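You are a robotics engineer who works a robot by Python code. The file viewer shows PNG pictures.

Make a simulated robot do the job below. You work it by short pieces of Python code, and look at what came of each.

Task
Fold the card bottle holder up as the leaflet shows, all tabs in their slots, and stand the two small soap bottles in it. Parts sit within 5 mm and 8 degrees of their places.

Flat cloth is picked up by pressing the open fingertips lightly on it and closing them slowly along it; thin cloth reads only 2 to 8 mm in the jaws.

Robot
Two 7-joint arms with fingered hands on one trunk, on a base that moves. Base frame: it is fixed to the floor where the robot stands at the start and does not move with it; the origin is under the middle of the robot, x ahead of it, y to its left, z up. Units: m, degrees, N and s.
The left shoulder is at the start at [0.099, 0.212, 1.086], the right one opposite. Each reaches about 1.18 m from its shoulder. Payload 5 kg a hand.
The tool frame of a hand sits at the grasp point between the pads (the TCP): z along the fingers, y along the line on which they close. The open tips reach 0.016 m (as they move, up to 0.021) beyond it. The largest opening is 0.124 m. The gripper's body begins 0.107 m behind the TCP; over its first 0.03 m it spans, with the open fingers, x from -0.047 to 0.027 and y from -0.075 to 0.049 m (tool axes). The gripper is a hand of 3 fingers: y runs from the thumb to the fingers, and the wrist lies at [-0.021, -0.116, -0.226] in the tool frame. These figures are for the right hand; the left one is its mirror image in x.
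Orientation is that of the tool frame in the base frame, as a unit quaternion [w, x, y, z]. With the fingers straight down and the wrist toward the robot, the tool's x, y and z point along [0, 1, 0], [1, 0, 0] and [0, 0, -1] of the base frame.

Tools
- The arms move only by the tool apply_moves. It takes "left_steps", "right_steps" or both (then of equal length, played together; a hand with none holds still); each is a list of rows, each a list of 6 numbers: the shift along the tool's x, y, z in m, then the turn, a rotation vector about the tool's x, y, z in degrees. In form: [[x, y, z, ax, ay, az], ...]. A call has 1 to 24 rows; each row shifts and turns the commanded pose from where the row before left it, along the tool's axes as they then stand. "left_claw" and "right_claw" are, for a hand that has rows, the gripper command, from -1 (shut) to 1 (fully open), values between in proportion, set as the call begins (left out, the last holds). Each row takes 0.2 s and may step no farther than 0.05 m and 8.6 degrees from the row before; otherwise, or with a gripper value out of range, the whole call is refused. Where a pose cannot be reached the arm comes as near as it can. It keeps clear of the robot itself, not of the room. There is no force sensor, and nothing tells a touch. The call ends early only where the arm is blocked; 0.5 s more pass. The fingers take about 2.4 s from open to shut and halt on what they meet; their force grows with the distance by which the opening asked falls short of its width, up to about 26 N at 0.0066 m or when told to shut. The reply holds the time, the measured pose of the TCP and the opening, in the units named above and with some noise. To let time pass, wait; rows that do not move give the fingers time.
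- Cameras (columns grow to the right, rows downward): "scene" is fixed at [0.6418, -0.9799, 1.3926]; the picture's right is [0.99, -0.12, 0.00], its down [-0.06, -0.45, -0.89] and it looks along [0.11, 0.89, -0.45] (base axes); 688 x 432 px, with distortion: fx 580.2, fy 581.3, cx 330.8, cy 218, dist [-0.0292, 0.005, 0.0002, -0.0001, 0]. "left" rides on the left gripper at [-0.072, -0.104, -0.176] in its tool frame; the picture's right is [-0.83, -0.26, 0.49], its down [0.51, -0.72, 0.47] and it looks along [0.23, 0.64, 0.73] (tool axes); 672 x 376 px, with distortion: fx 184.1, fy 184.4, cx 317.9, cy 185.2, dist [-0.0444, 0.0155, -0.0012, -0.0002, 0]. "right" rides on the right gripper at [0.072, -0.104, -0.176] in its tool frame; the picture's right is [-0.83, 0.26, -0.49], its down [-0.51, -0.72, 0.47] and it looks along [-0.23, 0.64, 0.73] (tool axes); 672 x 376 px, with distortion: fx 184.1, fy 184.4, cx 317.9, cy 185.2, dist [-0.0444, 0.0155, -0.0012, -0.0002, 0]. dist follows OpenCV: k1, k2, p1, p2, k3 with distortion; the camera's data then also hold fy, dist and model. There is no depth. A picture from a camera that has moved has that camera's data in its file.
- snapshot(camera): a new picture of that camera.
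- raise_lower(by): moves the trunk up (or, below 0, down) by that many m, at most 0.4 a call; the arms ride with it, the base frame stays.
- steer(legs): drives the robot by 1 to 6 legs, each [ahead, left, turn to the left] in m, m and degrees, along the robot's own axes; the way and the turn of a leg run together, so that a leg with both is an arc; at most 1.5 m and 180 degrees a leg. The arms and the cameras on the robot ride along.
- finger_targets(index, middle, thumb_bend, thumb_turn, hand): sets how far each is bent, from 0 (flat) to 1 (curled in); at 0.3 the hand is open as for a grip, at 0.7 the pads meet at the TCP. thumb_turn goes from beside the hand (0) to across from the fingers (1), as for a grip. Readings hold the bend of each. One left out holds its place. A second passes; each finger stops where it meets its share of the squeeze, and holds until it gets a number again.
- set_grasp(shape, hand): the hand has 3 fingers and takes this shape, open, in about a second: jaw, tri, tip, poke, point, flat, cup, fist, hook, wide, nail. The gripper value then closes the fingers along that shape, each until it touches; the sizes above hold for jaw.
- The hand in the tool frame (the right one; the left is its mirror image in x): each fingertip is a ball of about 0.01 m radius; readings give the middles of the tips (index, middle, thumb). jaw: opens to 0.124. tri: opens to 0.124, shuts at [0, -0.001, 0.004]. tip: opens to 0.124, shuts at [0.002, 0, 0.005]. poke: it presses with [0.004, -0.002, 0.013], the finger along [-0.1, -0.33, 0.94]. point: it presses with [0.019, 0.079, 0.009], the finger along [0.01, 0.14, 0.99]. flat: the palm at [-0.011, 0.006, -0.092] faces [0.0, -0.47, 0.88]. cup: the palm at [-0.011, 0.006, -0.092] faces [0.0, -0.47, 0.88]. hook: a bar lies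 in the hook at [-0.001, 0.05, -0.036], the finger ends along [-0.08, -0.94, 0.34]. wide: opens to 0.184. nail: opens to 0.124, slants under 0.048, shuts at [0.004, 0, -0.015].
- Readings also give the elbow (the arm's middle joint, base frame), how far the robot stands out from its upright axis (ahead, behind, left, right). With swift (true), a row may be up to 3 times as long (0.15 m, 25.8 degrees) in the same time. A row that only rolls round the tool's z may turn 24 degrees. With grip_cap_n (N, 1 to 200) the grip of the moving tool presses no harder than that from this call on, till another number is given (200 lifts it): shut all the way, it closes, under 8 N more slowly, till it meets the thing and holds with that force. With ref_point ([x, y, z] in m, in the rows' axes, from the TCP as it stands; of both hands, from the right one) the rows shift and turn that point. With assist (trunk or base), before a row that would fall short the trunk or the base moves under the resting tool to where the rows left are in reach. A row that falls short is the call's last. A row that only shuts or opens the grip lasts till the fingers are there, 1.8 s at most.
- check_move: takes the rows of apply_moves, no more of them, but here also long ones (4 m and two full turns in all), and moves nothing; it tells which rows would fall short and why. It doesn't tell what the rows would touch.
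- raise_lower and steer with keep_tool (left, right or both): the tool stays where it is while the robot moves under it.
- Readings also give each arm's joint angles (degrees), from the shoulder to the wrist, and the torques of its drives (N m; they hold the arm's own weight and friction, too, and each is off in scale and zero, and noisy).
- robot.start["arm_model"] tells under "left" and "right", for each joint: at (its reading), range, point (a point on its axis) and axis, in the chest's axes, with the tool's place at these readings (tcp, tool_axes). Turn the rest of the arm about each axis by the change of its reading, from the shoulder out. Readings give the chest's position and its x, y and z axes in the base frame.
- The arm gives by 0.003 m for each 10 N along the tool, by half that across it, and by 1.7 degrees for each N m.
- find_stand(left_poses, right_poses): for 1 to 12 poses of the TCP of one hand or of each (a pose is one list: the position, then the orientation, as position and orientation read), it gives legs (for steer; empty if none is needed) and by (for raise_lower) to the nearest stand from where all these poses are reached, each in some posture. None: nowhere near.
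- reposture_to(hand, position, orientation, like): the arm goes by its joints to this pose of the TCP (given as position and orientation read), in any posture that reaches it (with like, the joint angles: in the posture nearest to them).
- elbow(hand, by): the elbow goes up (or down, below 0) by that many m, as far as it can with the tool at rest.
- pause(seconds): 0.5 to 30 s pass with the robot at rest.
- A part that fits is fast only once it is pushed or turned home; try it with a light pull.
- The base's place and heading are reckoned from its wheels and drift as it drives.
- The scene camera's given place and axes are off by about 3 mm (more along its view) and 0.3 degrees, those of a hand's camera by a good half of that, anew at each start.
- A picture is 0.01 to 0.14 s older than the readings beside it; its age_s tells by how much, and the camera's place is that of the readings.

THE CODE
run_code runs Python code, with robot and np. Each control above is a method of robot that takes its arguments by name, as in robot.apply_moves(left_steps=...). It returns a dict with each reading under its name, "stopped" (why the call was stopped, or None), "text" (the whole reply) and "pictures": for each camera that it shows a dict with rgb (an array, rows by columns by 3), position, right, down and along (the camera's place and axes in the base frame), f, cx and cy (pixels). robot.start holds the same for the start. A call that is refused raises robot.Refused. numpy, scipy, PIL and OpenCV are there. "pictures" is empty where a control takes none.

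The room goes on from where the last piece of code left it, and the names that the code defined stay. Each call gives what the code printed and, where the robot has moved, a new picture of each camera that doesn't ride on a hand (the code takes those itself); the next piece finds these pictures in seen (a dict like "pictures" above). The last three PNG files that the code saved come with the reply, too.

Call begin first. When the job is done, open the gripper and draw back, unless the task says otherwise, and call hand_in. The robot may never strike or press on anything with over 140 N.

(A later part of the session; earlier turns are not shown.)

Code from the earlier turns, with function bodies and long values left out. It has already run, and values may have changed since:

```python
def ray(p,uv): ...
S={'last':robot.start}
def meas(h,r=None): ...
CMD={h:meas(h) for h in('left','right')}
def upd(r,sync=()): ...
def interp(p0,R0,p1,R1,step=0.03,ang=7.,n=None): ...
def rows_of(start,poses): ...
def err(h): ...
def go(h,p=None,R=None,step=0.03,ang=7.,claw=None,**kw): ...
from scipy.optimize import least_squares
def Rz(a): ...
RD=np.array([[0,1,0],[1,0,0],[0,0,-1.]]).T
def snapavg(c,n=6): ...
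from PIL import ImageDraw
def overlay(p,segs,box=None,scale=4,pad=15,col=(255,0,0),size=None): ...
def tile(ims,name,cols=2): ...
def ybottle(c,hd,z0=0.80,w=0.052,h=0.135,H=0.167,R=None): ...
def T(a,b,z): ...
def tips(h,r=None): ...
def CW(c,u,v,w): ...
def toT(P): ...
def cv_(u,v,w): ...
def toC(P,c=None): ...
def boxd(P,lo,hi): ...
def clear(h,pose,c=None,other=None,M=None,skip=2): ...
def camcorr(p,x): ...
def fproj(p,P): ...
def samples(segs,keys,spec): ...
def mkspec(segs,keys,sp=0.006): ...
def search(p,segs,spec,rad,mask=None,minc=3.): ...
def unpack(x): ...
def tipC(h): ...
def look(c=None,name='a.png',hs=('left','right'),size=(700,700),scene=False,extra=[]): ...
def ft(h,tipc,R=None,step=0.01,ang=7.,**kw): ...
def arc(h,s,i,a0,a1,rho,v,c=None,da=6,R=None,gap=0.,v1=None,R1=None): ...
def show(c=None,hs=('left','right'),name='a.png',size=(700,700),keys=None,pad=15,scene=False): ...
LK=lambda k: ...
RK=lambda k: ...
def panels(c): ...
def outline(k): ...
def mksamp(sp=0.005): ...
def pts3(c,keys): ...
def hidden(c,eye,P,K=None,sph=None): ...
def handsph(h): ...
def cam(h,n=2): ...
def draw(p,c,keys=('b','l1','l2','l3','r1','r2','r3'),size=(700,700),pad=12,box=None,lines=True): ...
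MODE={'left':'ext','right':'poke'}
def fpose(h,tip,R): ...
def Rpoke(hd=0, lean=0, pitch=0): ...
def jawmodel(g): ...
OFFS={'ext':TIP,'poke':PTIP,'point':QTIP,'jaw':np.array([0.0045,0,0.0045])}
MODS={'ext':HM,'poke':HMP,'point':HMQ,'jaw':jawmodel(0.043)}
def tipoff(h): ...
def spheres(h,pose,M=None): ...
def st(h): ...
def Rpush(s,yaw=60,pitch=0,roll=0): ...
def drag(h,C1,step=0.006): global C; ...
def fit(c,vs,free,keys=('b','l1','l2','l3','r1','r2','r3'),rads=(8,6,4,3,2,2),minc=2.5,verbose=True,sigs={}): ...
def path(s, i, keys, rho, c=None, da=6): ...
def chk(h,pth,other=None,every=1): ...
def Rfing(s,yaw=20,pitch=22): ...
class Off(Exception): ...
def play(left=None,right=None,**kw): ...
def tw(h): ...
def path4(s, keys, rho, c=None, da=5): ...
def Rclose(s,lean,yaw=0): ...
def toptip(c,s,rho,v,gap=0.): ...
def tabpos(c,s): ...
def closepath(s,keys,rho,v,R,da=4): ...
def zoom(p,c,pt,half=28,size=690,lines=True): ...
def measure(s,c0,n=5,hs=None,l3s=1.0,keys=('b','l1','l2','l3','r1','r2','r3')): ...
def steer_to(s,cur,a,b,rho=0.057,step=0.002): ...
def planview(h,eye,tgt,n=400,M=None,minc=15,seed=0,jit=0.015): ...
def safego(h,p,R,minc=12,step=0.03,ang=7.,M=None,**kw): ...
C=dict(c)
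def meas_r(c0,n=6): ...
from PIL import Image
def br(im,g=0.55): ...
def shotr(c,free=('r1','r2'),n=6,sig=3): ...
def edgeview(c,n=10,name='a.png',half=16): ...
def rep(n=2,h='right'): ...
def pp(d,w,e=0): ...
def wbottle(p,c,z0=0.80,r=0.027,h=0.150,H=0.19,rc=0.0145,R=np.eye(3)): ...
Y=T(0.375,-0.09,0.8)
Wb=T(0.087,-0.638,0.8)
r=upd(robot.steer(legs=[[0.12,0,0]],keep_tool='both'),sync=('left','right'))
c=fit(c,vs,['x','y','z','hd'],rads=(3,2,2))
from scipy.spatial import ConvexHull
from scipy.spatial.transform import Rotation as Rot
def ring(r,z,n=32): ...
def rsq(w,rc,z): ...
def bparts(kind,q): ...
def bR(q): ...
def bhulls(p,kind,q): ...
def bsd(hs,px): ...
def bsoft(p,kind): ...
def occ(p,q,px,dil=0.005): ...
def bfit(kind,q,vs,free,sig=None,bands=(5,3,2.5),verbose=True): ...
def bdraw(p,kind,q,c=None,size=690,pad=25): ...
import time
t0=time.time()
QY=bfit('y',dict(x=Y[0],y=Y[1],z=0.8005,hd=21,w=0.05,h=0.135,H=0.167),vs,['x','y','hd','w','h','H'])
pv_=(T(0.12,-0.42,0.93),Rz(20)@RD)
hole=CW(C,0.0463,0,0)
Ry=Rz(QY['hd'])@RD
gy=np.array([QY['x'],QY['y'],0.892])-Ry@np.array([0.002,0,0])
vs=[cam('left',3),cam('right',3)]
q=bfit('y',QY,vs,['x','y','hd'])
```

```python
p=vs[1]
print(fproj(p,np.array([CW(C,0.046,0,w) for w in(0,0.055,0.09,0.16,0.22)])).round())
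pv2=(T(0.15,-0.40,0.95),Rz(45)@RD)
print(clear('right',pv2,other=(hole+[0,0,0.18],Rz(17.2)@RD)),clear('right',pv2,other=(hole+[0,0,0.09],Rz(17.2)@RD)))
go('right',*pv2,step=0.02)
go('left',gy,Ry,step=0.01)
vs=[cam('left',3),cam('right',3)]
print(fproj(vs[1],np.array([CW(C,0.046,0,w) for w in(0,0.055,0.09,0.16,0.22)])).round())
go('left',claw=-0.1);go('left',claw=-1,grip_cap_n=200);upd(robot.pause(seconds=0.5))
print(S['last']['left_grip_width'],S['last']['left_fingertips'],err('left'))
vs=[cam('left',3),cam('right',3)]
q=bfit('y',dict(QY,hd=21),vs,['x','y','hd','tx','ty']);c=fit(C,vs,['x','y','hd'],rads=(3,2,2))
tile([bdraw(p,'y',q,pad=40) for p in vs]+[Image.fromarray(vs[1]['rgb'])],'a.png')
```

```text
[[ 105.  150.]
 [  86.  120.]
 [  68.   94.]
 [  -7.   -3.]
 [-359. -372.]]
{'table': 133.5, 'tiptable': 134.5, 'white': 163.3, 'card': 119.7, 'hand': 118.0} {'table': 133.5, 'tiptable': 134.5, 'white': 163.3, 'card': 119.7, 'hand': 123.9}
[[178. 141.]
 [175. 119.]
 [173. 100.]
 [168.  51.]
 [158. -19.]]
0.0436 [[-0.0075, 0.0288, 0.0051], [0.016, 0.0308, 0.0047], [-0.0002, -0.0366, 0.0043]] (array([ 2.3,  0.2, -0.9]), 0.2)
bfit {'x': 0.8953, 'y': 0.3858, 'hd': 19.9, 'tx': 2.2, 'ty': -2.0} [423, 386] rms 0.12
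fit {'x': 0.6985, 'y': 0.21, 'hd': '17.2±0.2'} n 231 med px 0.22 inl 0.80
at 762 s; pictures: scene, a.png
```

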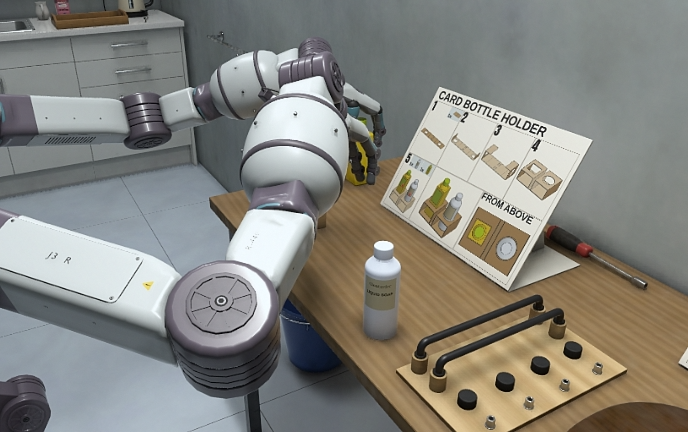

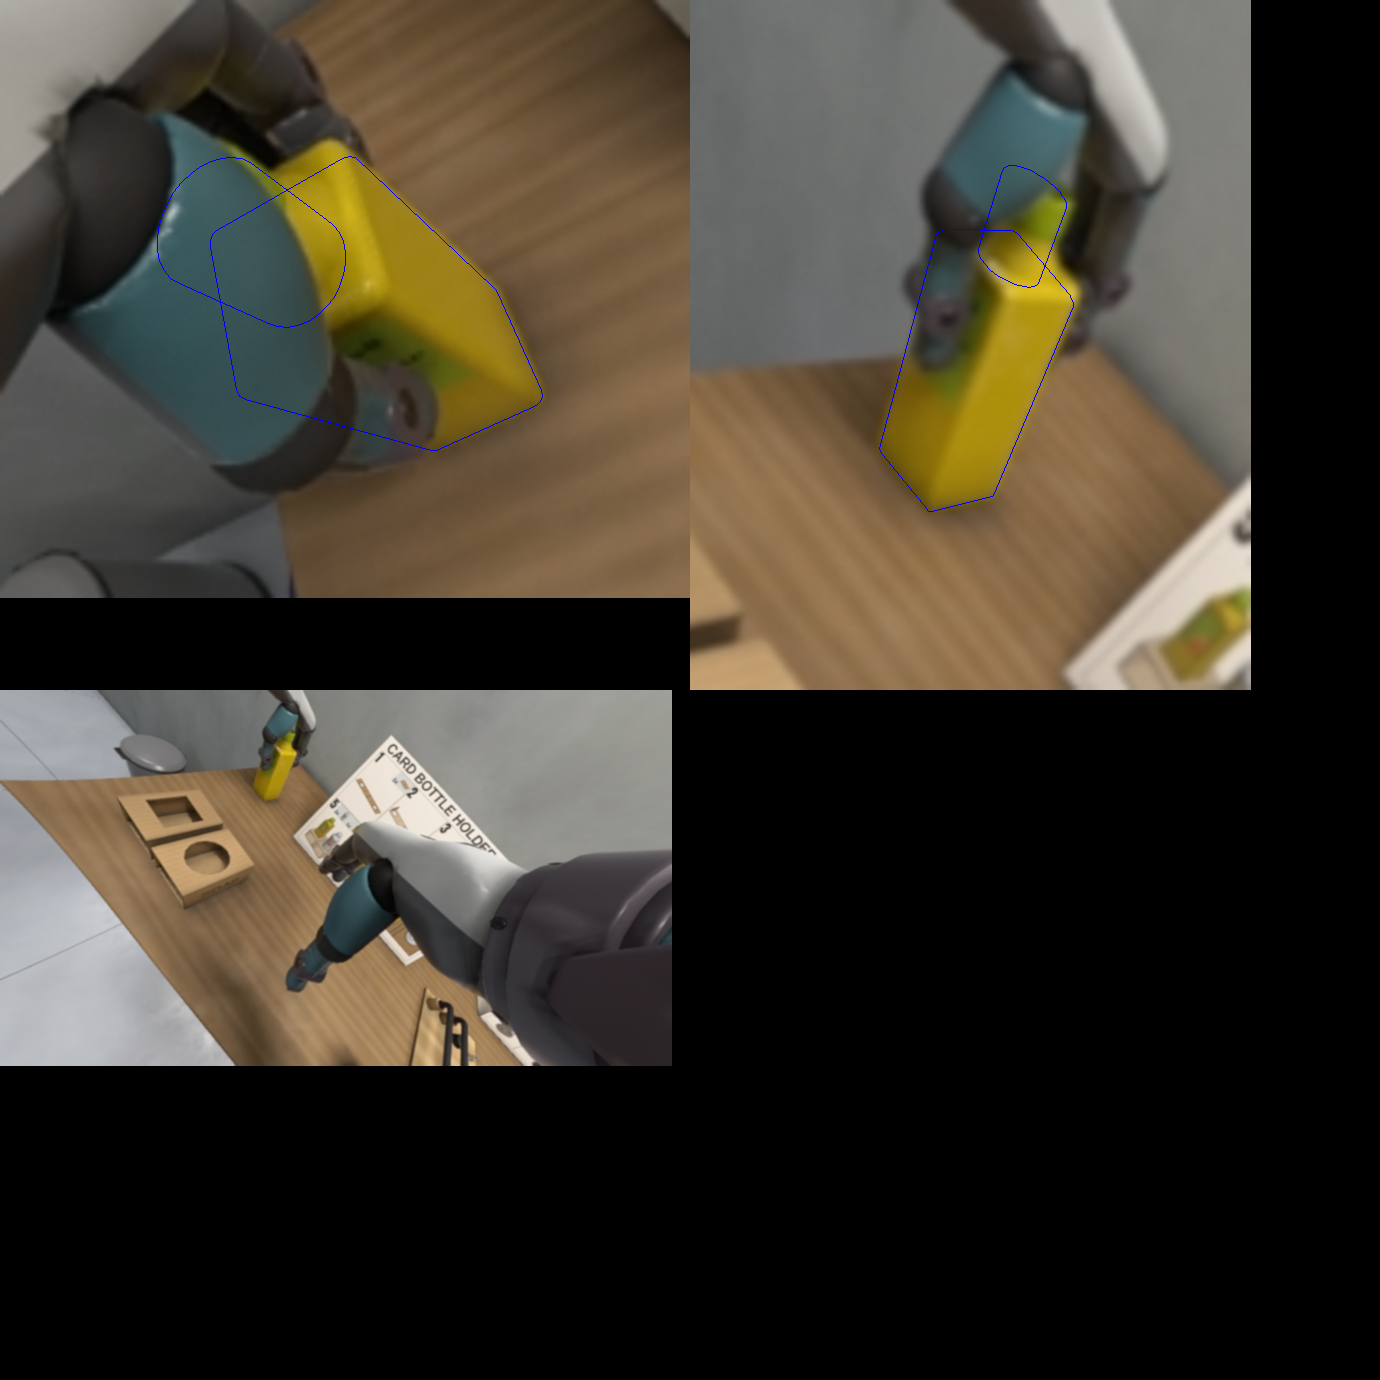

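```python
MODS['grip']=jawmodel(0.034);OFFS['grip']=np.zeros(3);MODE['left']='grip'
C.update(x=0.6986,y=0.2108,hd=17.2)
q0=bfit('y',dict(QY,hd=21),[dict(p,sph=(np.vstack([handsph('left')[0],handsph('right')[0]]),np.r_[handsph('left')[1],handsph('right')[1]])) for p in vs],['x','y','hd','tx','ty'])
def inhand(h,q):
    p,R=meas(h);return R.T@(np.array([q['x'],q['y'],q['z']])-p),R.T@bR(q)
def q_from(h,q,rel):
    p,R=meas(h);O=p+R@rel[0];B=R@rel[1];ax=B[:,2];t=np.cross([0,0,1],ax);t=t/max(np.linalg.norm(t),1e-9)*np.degrees(np.arccos(min(1,ax[2])))
    Z=Rot.from_rotvec(np.radians(t)).as_matrix().T@B
    return dict(q,x=O[0],y=O[1],z=O[2],tx=t[0],ty=t[1],hd=np.degrees(np.arctan2(Z[1,0],Z[0,0])))
def report(q):
    O=np.array([q['x'],q['y'],q['z']]);ax=bR(q)[:,2];d=(toC(O+ax)-toC(O))
    print('bottom',(toC(O)*1000).round(1),'lean u,v deg',np.degrees(d[:2]).round(1),'yaw',round(q['hd']-C['hd'],1))
rel=inhand('left',q0);print(rel[0])
Rp=Rz(C['hd'])@RD
tgt=CW(C,0.0463,0,0.088)-Rp@rel[0]
p1=gy+[0,0,tgt[2]-gy[2]]
play(left=interp(*CMD['left'],p1,Ry,0.022,7)+interp(p1,Ry,tgt,Rp,0.028,7))
vs=[cam('left',2),cam('right',2)]
q=bfit('y',q_from('left',q0,rel),vs,['x','y','z','hd','tx','ty']);report(q)
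print(S['last']['left_grip_width'],S['last']['left_fingertips'],err('left'))
tile([bdraw(p,'y',q,c=C,pad=45) for p in vs],'a.png')
```

```text
bfit {'x': 0.8953, 'y': 0.3858, 'hd': 19.9, 'tx': 2.2, 'ty': -2.0} [423, 386] rms 0.12
[ 0.0031 -0.0026  0.0906]
bfit {'x': 0.6931, 'y': 0.2622, 'z': 0.8769, 'hd': 2.6, 'tx': 0.1, 'ty': -0.9} [403, 777] rms 0.32
bottom [50.7  9.9 73.9] lean u,v deg [ 0.2 -0.8] yaw -14.6
0.043 [[-0.0075, 0.0288, 0.0051], [0.016, 0.0308, 0.0047], [-0.0002, -0.0366, 0.0043]] (array([ 2.4, -0.2,  2.3]), 0.2)
at 765 s; pictures: scene, a.png
```

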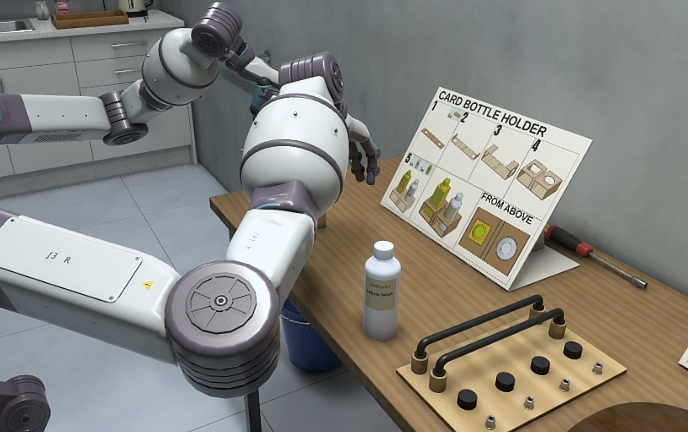

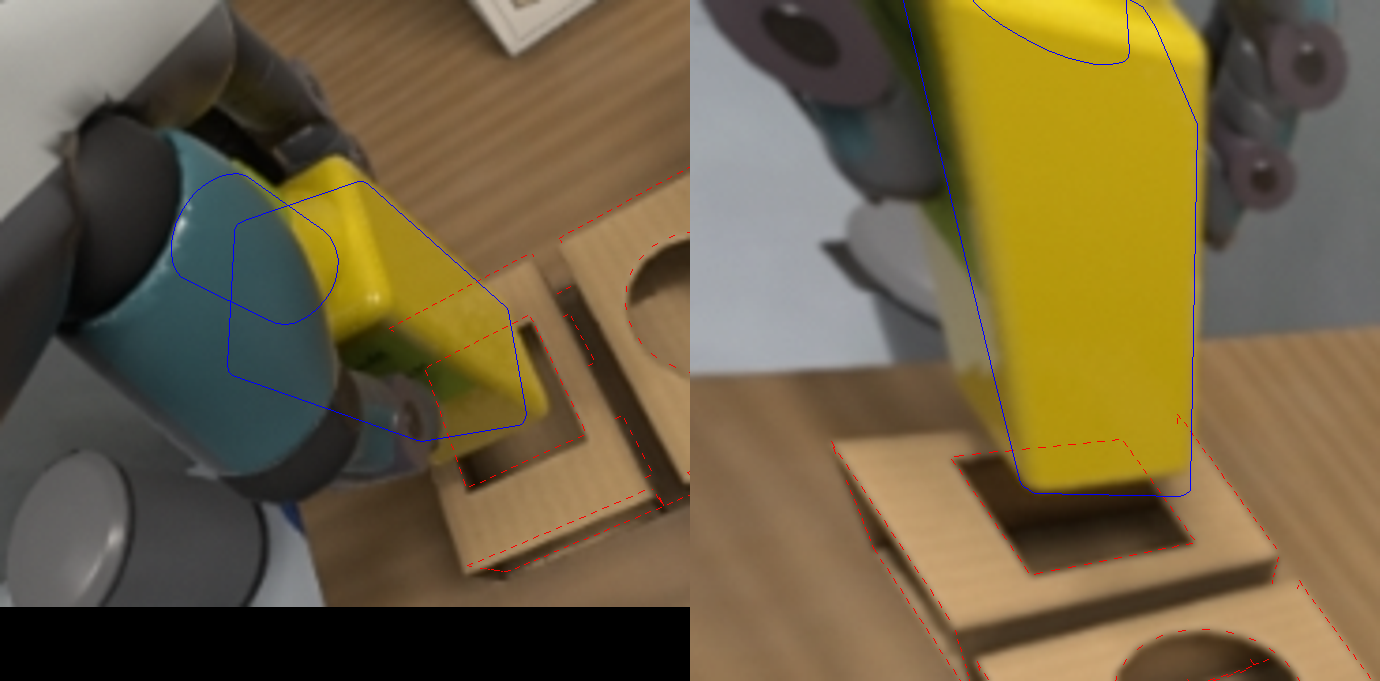

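```python
def bbox_(p,kind,q,pad):
    hs=bhulls(p,kind,q);pts=np.vstack([h.points for h in hs]);H_,W_=p['rgb'].shape[:2]
    box=[int(max(0,pts[:,0].min()-pad)),int(max(0,pts[:,1].min()-pad)),int(min(W_,pts[:,0].max()+pad)),int(min(H_,pts[:,1].max()+pad))]
    return box,min(690/(box[2]-box[0]),690/(box[3]-box[1]))
BX=[bbox_(p,'y',q,45) for p in vs]
def px_(i,u,v): b,sc=BX[i];return np.array([u,v])/sc+b[:2]-0.5
k=0.0252-0.0013
obs=[(0,(547,412),(-k,-k,0.001)),(0,(513,312),(k,-k,0.001)),(0,(433,465),(-k,k,0.001)),(0,(384,308),(-k,-k,0.129)),(0,(338,157),(k,-k,0.129)),
     (1,(340,488),(-k,-k,0.001)),(1,(496,467),(k,-k,0.001)),(1,(268,380),(-k,k,0.001)),(1,(512,45),(k,-k,0.129))]
fr=['x','y','z','hd','tx','ty'];qi=q_from('left',q0,rel)
def f(x):
    qq=dict(qi,**dict(zip(fr,x)));R=bR(qq)
    return np.concatenate([fproj(vs[i],(x[:3]+R@np.array(P))[None])[0]-px_(i,*uv) for i,uv,P in obs])
so=least_squares(f,[qi[k_] for k_ in fr],x_scale=[.001]*3+[1]*3);q1=dict(qi,**dict(zip(fr,so.x)));print(so.fun.round(1));report(q1)
v2=[cam('left',1),cam('right',1)]
tile([bdraw(p,'y',q1,c=C,pad=45) for p in vs+v2],'a.png')
```

```text
[ 0.4  0.  -2.7 -3.   1.2 -1.4 -0.7 -0.7  0.3 -0.5 -1.6 -0.1 -0.7  1.  -0.7 -0.  -1.7  1.2]
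bottom [43.7  0.5 89.1] lean u,v deg [0.9 0.4] yaw -2.1
at 765 s; pictures: a.png
```

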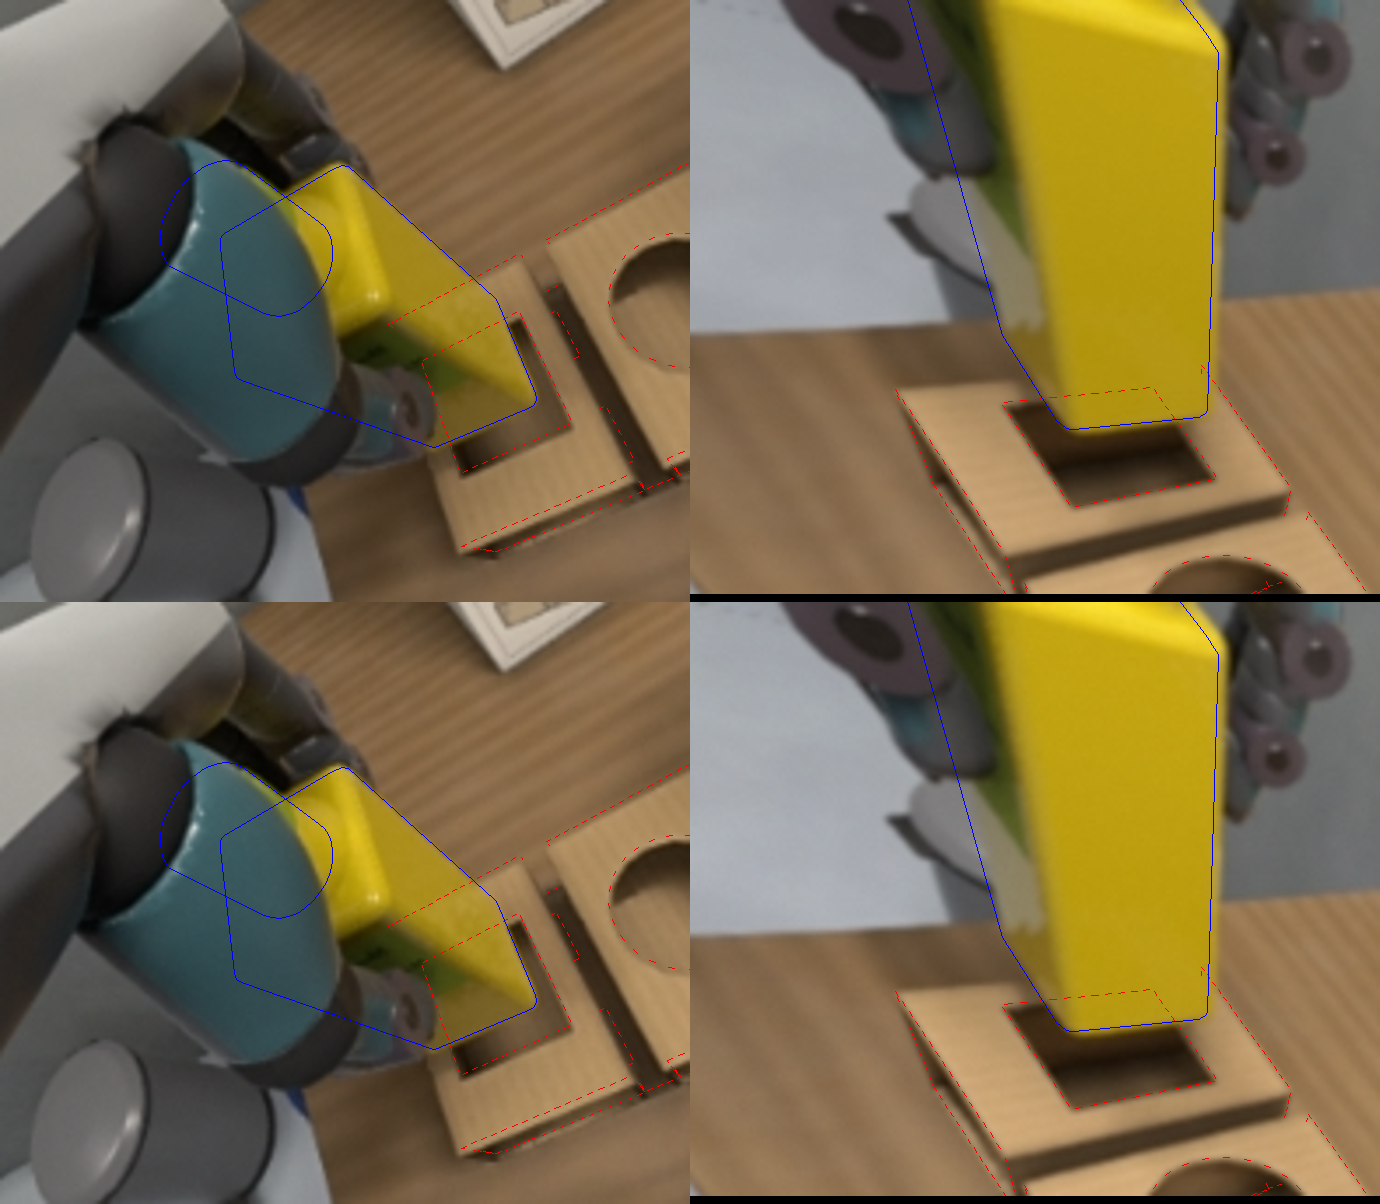

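```python
rel=inhand('left',q1)
go('left',CMD['left'][0]+cv_(0.0013,0,-0.027),Rz(1.0)@CMD['left'][1],step=0.007)
vs=[cam('left',2),cam('right',2)]
q2=q_from('left',q1,rel);report(q2);print(err('left'))
def zo(p,q,pt,half=40,lines=True):
    uv=fproj(p,CW(C,*pt)[None])[0];box=[int(uv[0]-half),int(uv[1]-half),int(uv[0]-half)+2*half,int(uv[1]-half)+2*half]
    im=draw(p,C,box=box,size=(690,690),lines=lines);sc=690/(2*half);d=ImageDraw.Draw(im)
    if lines and q:
        for h in bhulls(p,q.get('kind','y'),q)[:1]:
            v=h.points[np.r_[h.vertices,h.vertices[0]]];d.line([tuple(x) for x in (v+.5-box[:2])*sc],fill=(0,0,255))
    return im
tile([zo(p,q2,(0.045,0,0.06),lines=l) for l in(0,1) for p in vs],'a.png')
```

```text
bottom [45.1 -1.7 59. ] lean u,v deg [1.1 0.7] yaw -1.0
(array([ 0.8, -0.3, -0.8]), 0.2)
at 767 s; pictures: scene, a.png
```

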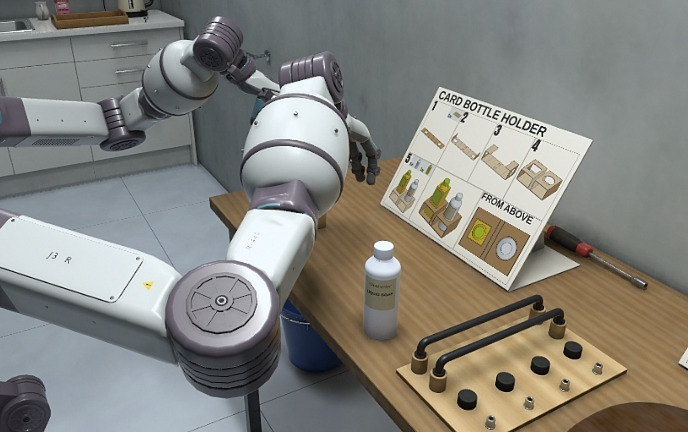

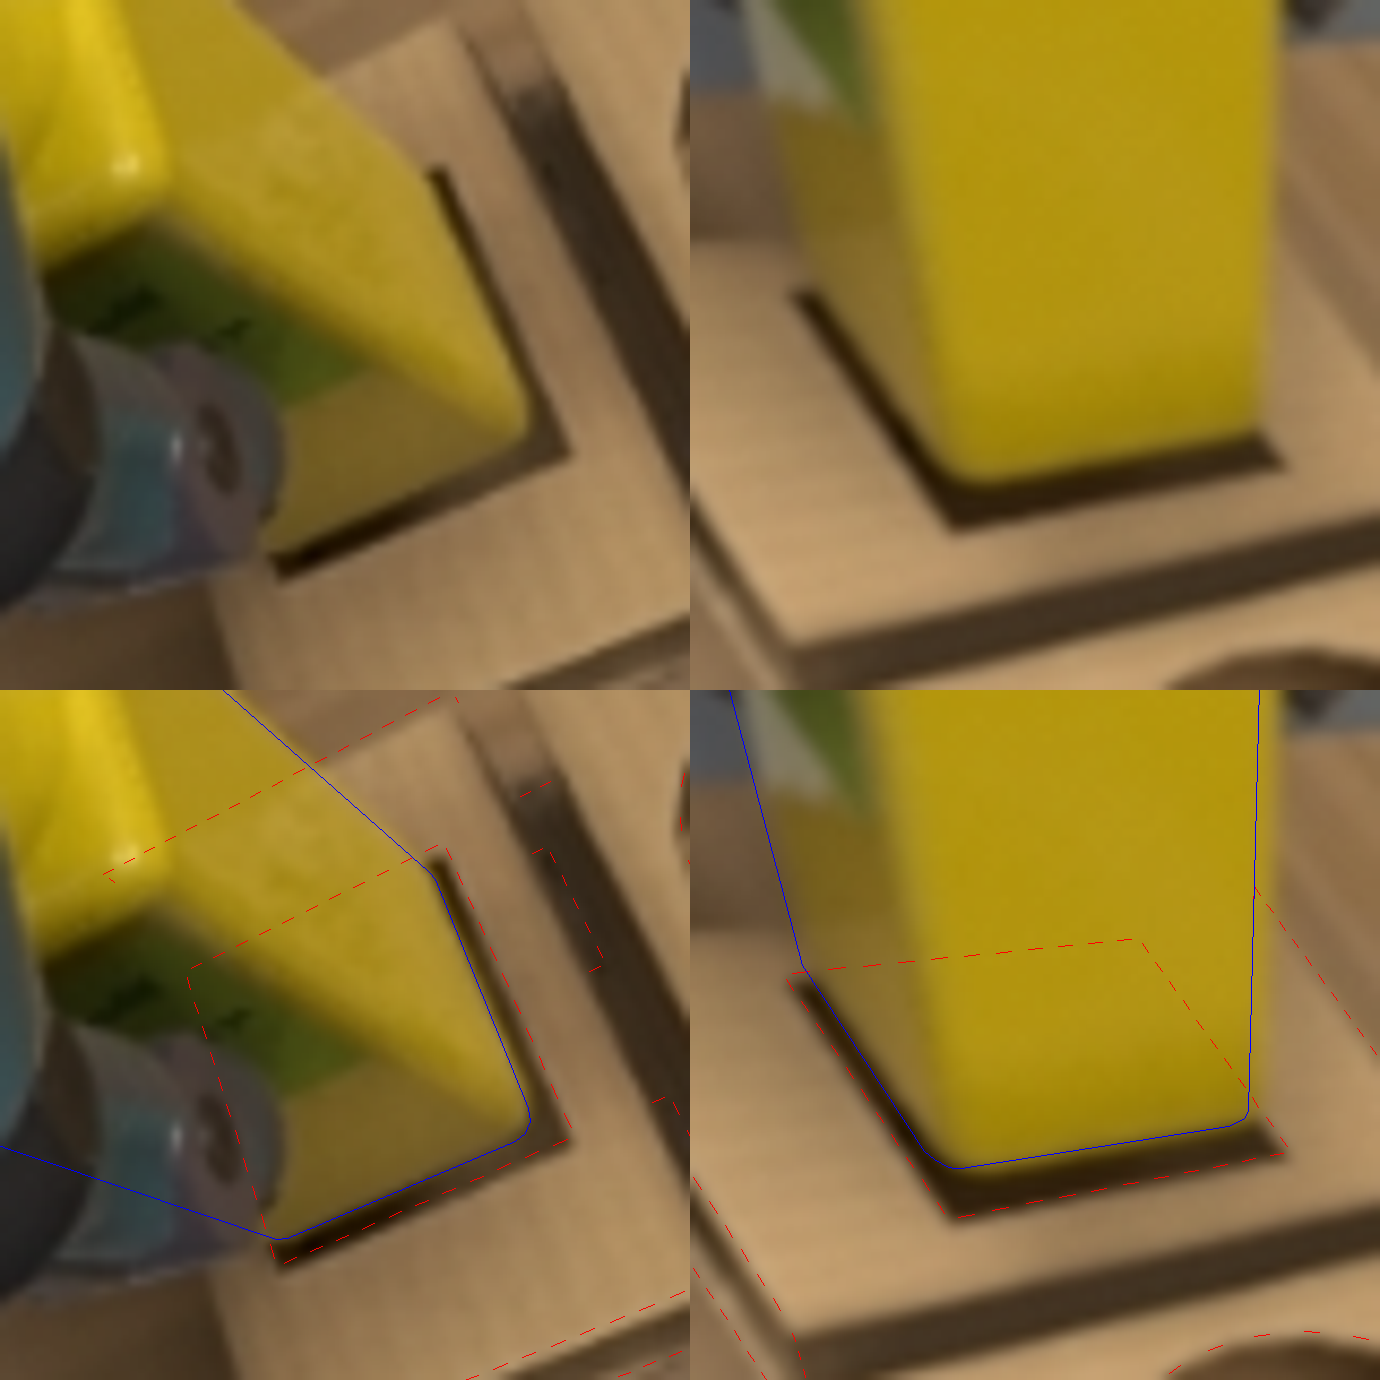

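```python
go('left',CMD['left'][0]+cv_(0.0005,0.0006,-0.052),step=0.006)
vs=[cam('left',2),cam('right',2)]
q2=q_from('left',q1,rel);report(q2);print(err('left'),S['last']['left_joint torques'],S['last']['left_fingertips'])
tile([zo(p,q2,(0.045,0,0.06),half=55,lines=l) for l in(0,1) for p in vs],'a.png')
```

```text
bottom [46.7 -0.1  8.1] lean u,v deg [1.1 0.7] yaw -1.0
(array([1.4, 1. , 0.3]), 0.2) [43.62, 3.9, 15.89, 6.67, -1.06, 1.51, 0.34] [[-0.0075, 0.0288, 0.0051], [0.016, 0.0308, 0.0047], [-0.0002, -0.0366, 0.0043]]
at 769 s; pictures: scene, a.png
```

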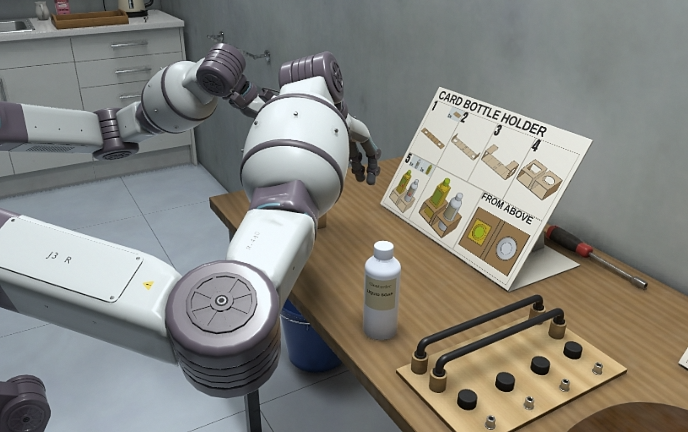

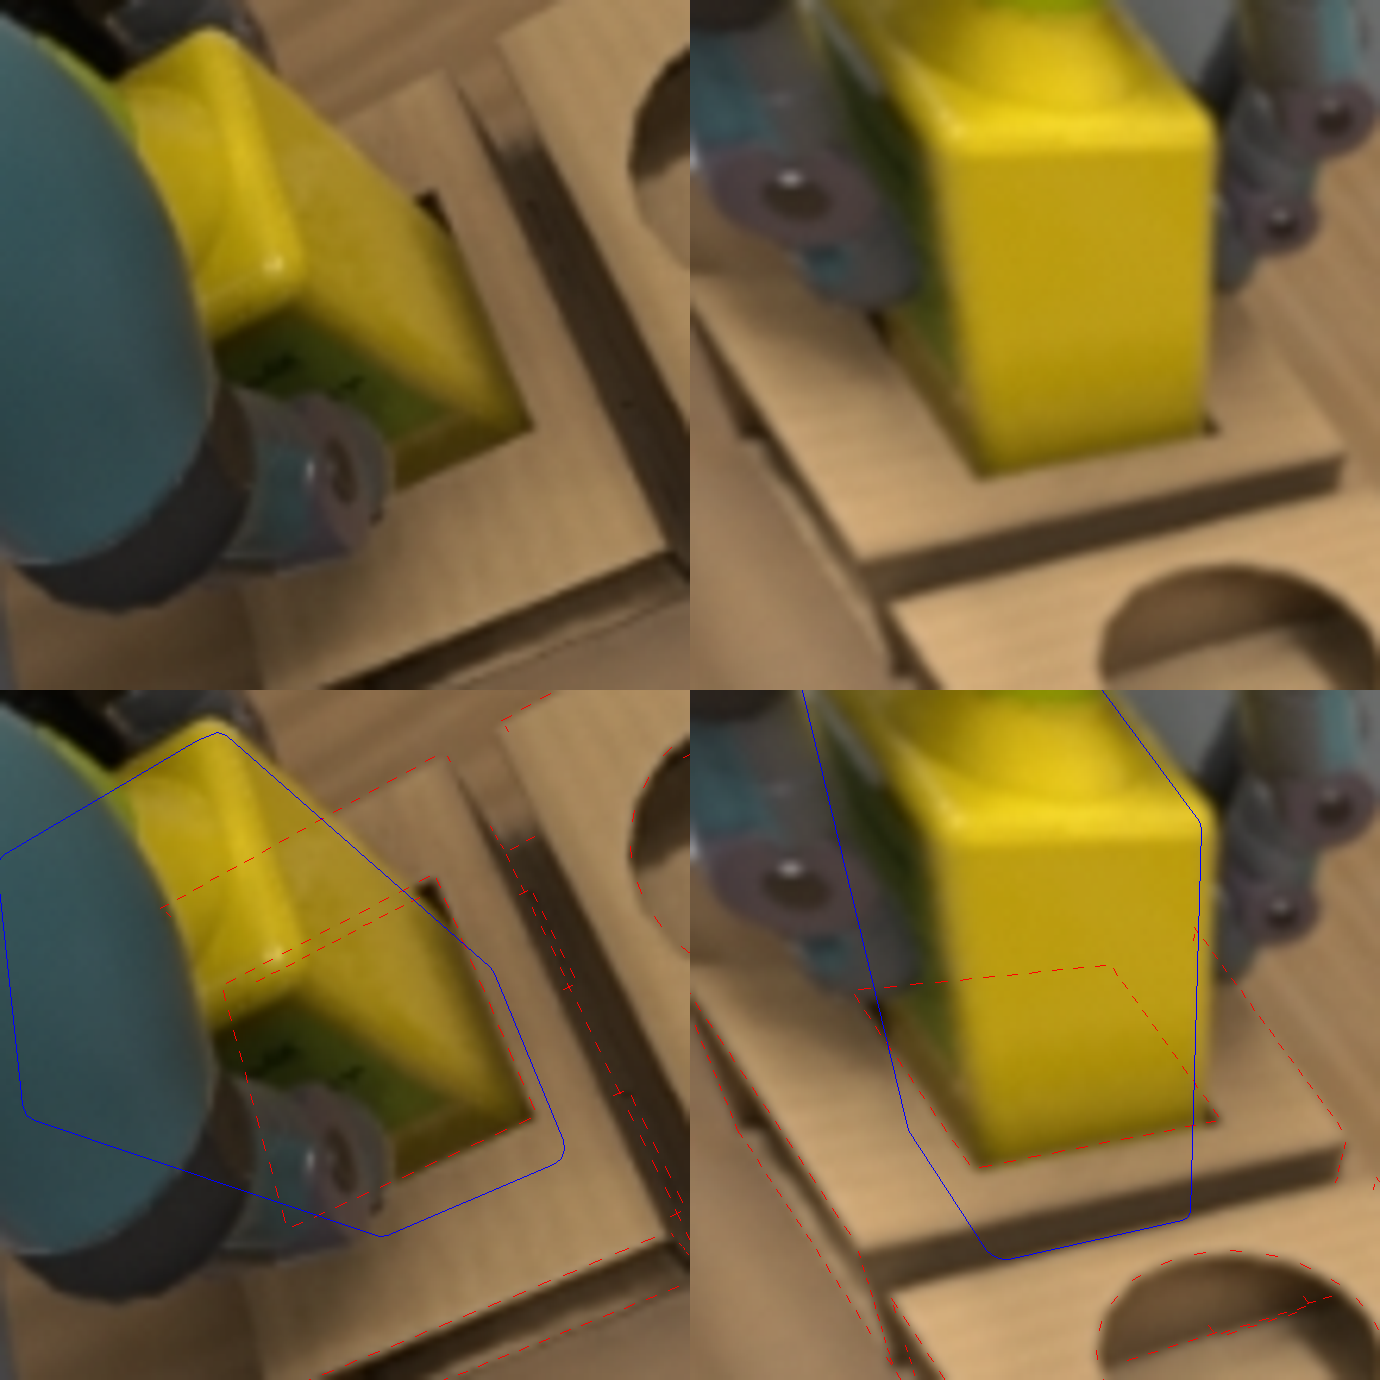

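```python
go('left',CMD['left'][0]+cv_(0,0,-0.008),step=0.003);print(err('left'),S['last']['left_joint torques'])
go('left',CMD['left'][0]+cv_(0,0,-0.0025),step=0.002);print(err('left'),S['last']['left_joint torques']);report(q_from('left',q1,rel))
go('left',claw=0.0);go('left',claw=0.8);upd(robot.pause(seconds=0.6));print(S['last']['left_fingertips'])
MODE['left']='jaw'
go('left',CMD['left'][0]+[0,0,0.125],step=0.015)
vs=[cam('left',4),cam('right',4)]
c=fit(C,vs,['x','y','hd'],rads=(3,2,2))
tile([draw(vs[0],c,pad=50),draw(vs[1],c,pad=70)],'a.png')
```

```text
(array([2.2, 1.1, 1.5]), 0.2) [39.75, 4.04, 14.7, 5.75, -1.0, 1.26, 0.18]
(array([2. , 0.8, 3.6]), 0.2) [36.66, 2.62, 12.11, 6.21, -0.77, 1.09, 0.21]
bottom [46.3  0.9  0.9] lean u,v deg [1.1 0.4] yaw -1.0
[[-0.0086, 0.0653, 0.0055], [0.0161, 0.0651, 0.0053], [0.0002, -0.0671, 0.0039]]
fit {'x': 0.6992, 'y': 0.2115, 'hd': '16.9±0.1'} n 426 med px 0.26 inl 0.75
at 776 s; pictures: scene, a.png
```

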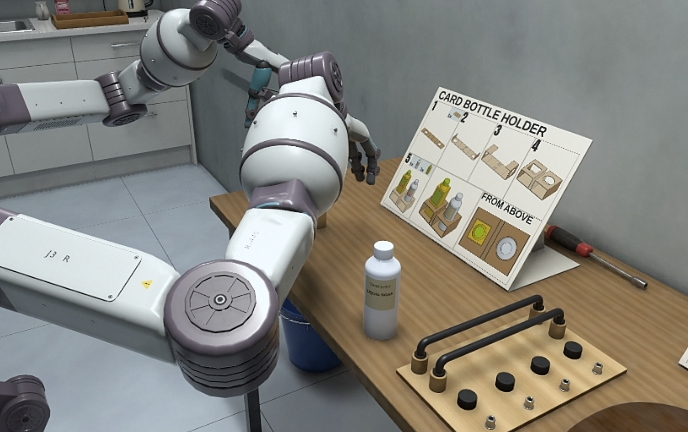

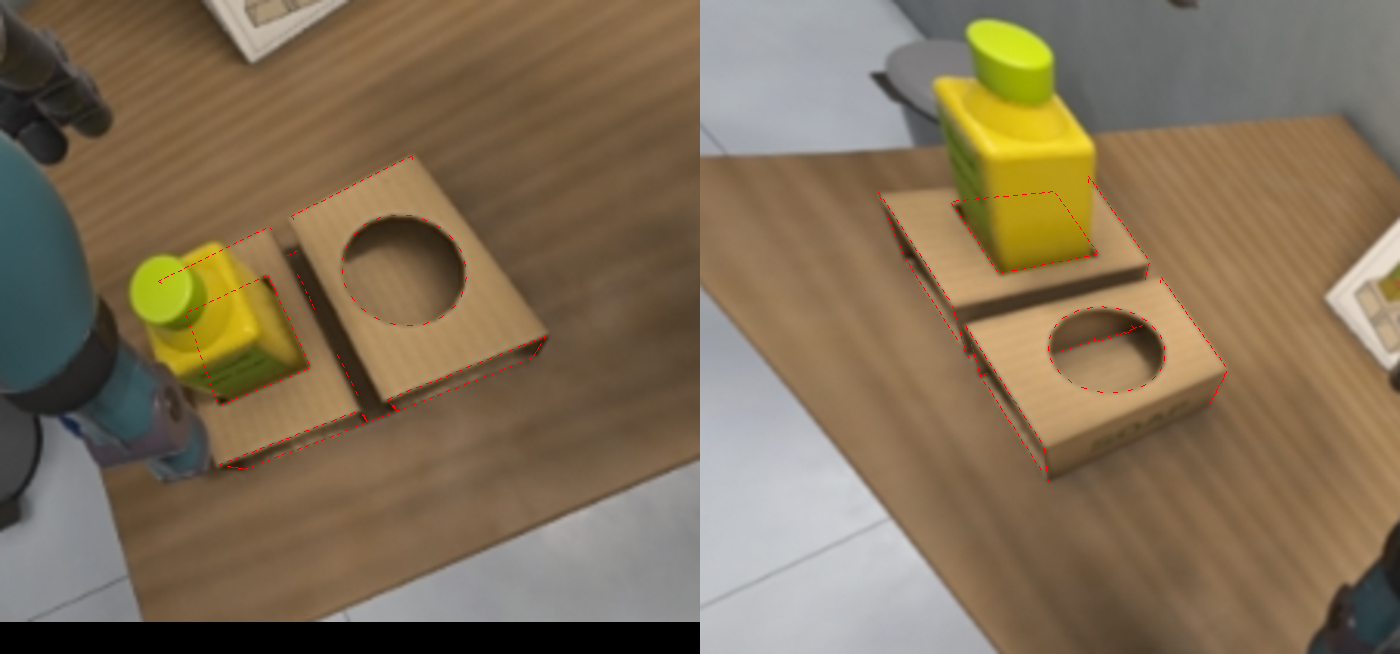

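```python
C.update(x=0.6989,y=0.2112,hd=17.05)
go('left',CMD['left'][0]+[0,0,0.02],step=0.02)
go('left',T(0.05,-0.02,1.03),Rz(0)@RD,step=0.025)
go('right',T(0.15,-0.40,1.04),step=0.025)
W_vs=[]
for a,b,hd in ((0.10,-0.50,20),(0.12,-0.70,45),(0.085,-0.638,71)):
    go('right',T(a,b,1.045),Rz(hd)@RD,step=0.025);W_vs.append(cam('right',4))
Wq=dict(kind='w',x=Wb[0],y=Wb[1],z=0.8005,hd=0,w=0.055,h=0.125,H=0.16)
QW=bfit('w',Wq,W_vs,['x','y','w','h','H']);print(toT(np.array([QW['x'],QW['y'],0.8])))
tile([bdraw(p,'w',QW) for p in W_vs],'a.png')
```

```text
bfit {'x': 0.8193, 'y': -0.2294, 'w': 0.0575, 'h': 0.1245, 'H': 0.1625} [414, 744, 722] rms 0.18
[ 0.0835 -0.6368  0.8   ]
at 785 s; pictures: scene, a.png
```

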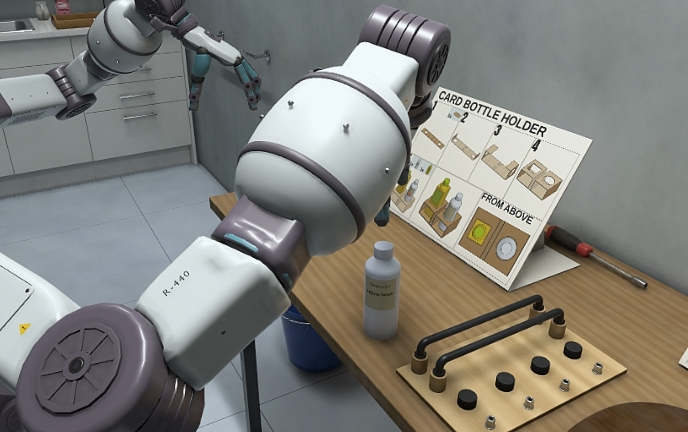

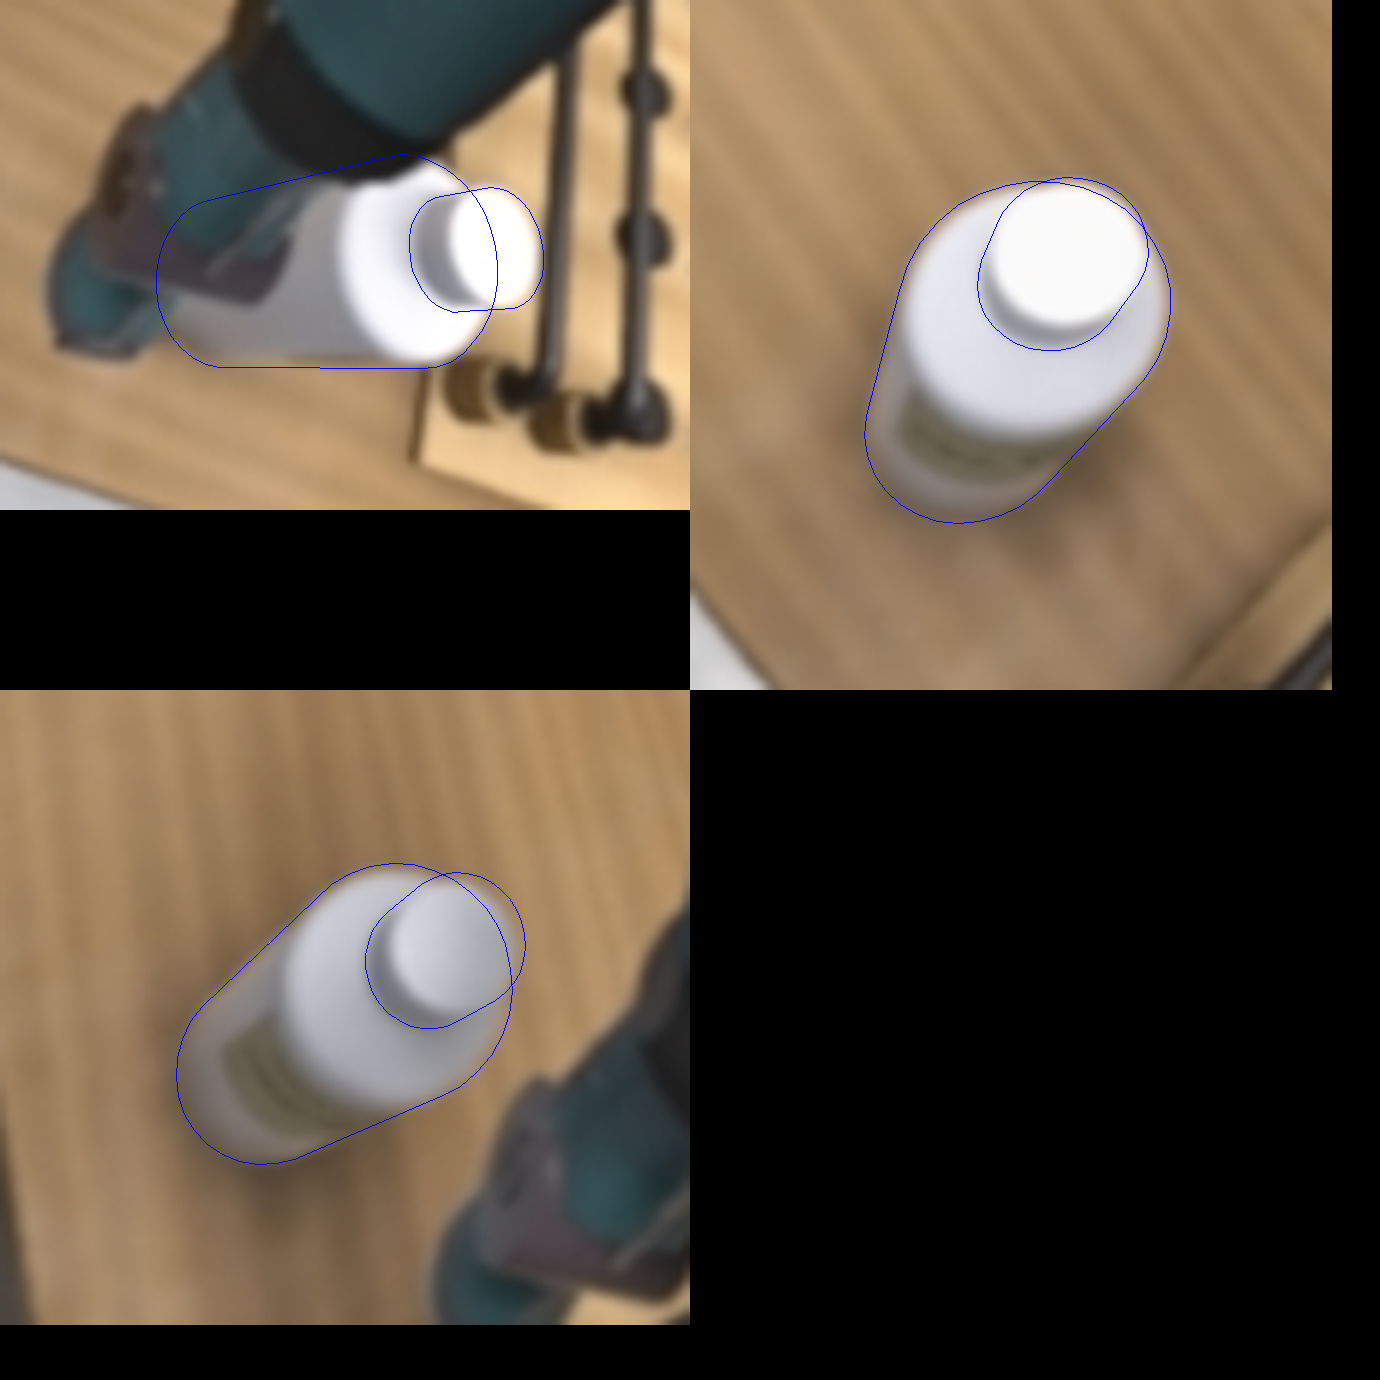

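```python
Rw=Rz(71.5)@RD
gw=np.array([QW['x'],QW['y'],0.890])-Rw@np.array([-0.003,-0.002,0])
go('right',gw+[0,0,0.13],Rw,step=0.02,claw=0.55)
go('right',gw+[0,0,0.05],Rw,step=0.015);print('elbow',toT(np.array(S['last']['right_elbow'])))
MODS['o55']=jawmodel(0.058);OFFS['o55']=np.zeros(3);MODE['right']='o55'
p=cam('right',3);q=bfit('w',QW,[p],['x','y'])
print(err('right'),(tips('right')-[q['x'],q['y'],0.8])@Rz(71.5))
Image.fromarray(p['rgb']).resize((1344,752),Image.BICUBIC).save('r.png')
```

```text
elbow [-0.3682 -0.8838  1.022 ]
bfit {'x': 0.8198, 'y': -0.2301} [614] rms 0.19
(array([ 0.3,  0.4, -1.2]), 0.1) [[ 0.0601  0.0115  0.1336]
 [ 0.0609 -0.012   0.1334]
 [-0.0565  0.0041  0.1349]]
at 788 s; pictures: scene, r.png
```

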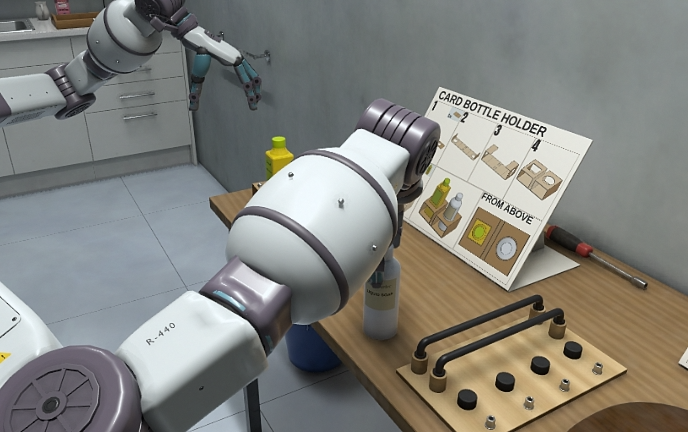

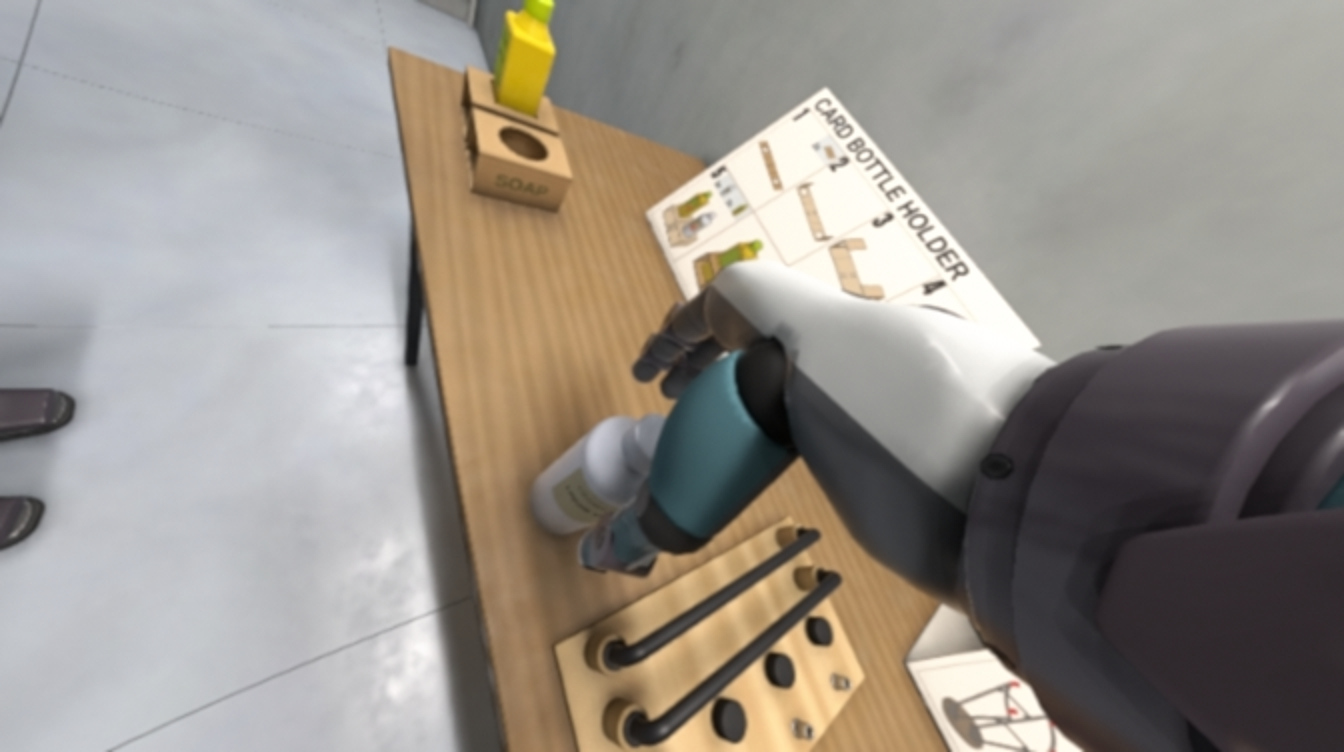

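```python
go('right',gw,Rw,step=0.01)
go('right',claw=0.05);go('right',claw=-1,grip_cap_n=200);upd(robot.pause(seconds=0.5))
print(S['last']['right_grip_width'],S['last']['right_fingertips'],err('right'))
MODS['gripw']=jawmodel(0.036);OFFS['gripw']=np.zeros(3);MODE['right']='gripw'
p0=cam('right',3);qw0=bfit('w',QW,[p0],['x','y','tx','ty'],sig=dict(x=0.001,y=0.001))
relw=inhand('right',qw0);print(relw[0])
go('right',gw+[0,0,0.03],Rw,step=0.008)
p1=cam('right',3);qw1=q_from('right',qw0,relw);print(S['last']['right_grip_width'],S['last']['right_fingertips'],err('right'))
sc_=snapavg('scene',2)
tile([bdraw(p0,'w',qw0,pad=30),bdraw(p1,'w',qw1,pad=30),Image.fromarray(sc_['rgb']).crop((320,200,450,350)).resize((598,690),Image.BICUBIC)],'a.png')
Rpw=Rz(C['hd'])@RD
tgtw=CW(C,-0.0495,0,0.088)-Rpw@relw[0]
print(clear('right',(tgtw,Rpw),other=CMD['left']),robot.check_move(right_steps=rows_of(CMD['right'],[(gw+[0,0,0.092],Rw),(tgtw,Rpw),(tgtw-[0,0,0.09],Rpw)]))['text'][:300])
```

```text
0.0421 [[0.0091, 0.027, 0.0051], [-0.0158, 0.0282, 0.0052], [0.0002, -0.039, 0.0042]] (array([-2.2,  2. , -2.4]), 0.0)
bfit {'x': 0.8199, 'y': -0.2312, 'tx': 0.9, 'ty': -0.9} [372] rms 0.12
[-0.0068 -0.0046  0.0871]
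0.042 [[0.0088, 0.0259, 0.0044], [-0.0156, 0.0281, 0.0053], [-0.0005, -0.0403, 0.0039]] (array([-0.6,  1.2, -2.3]), 0.1)
{'table': 161.6, 'tiptable': 162.6, 'white': 356.9, 'card': 101.2, 'hand': 66.5} every row is in reach
right fingertips at the last pose, as now bent (base frame): [[0.736, 0.189, 0.883], [0.745, 0.166, 0.882], [0.676, 0.161, 0.884]]
at 794 s; pictures: scene, a.png
```

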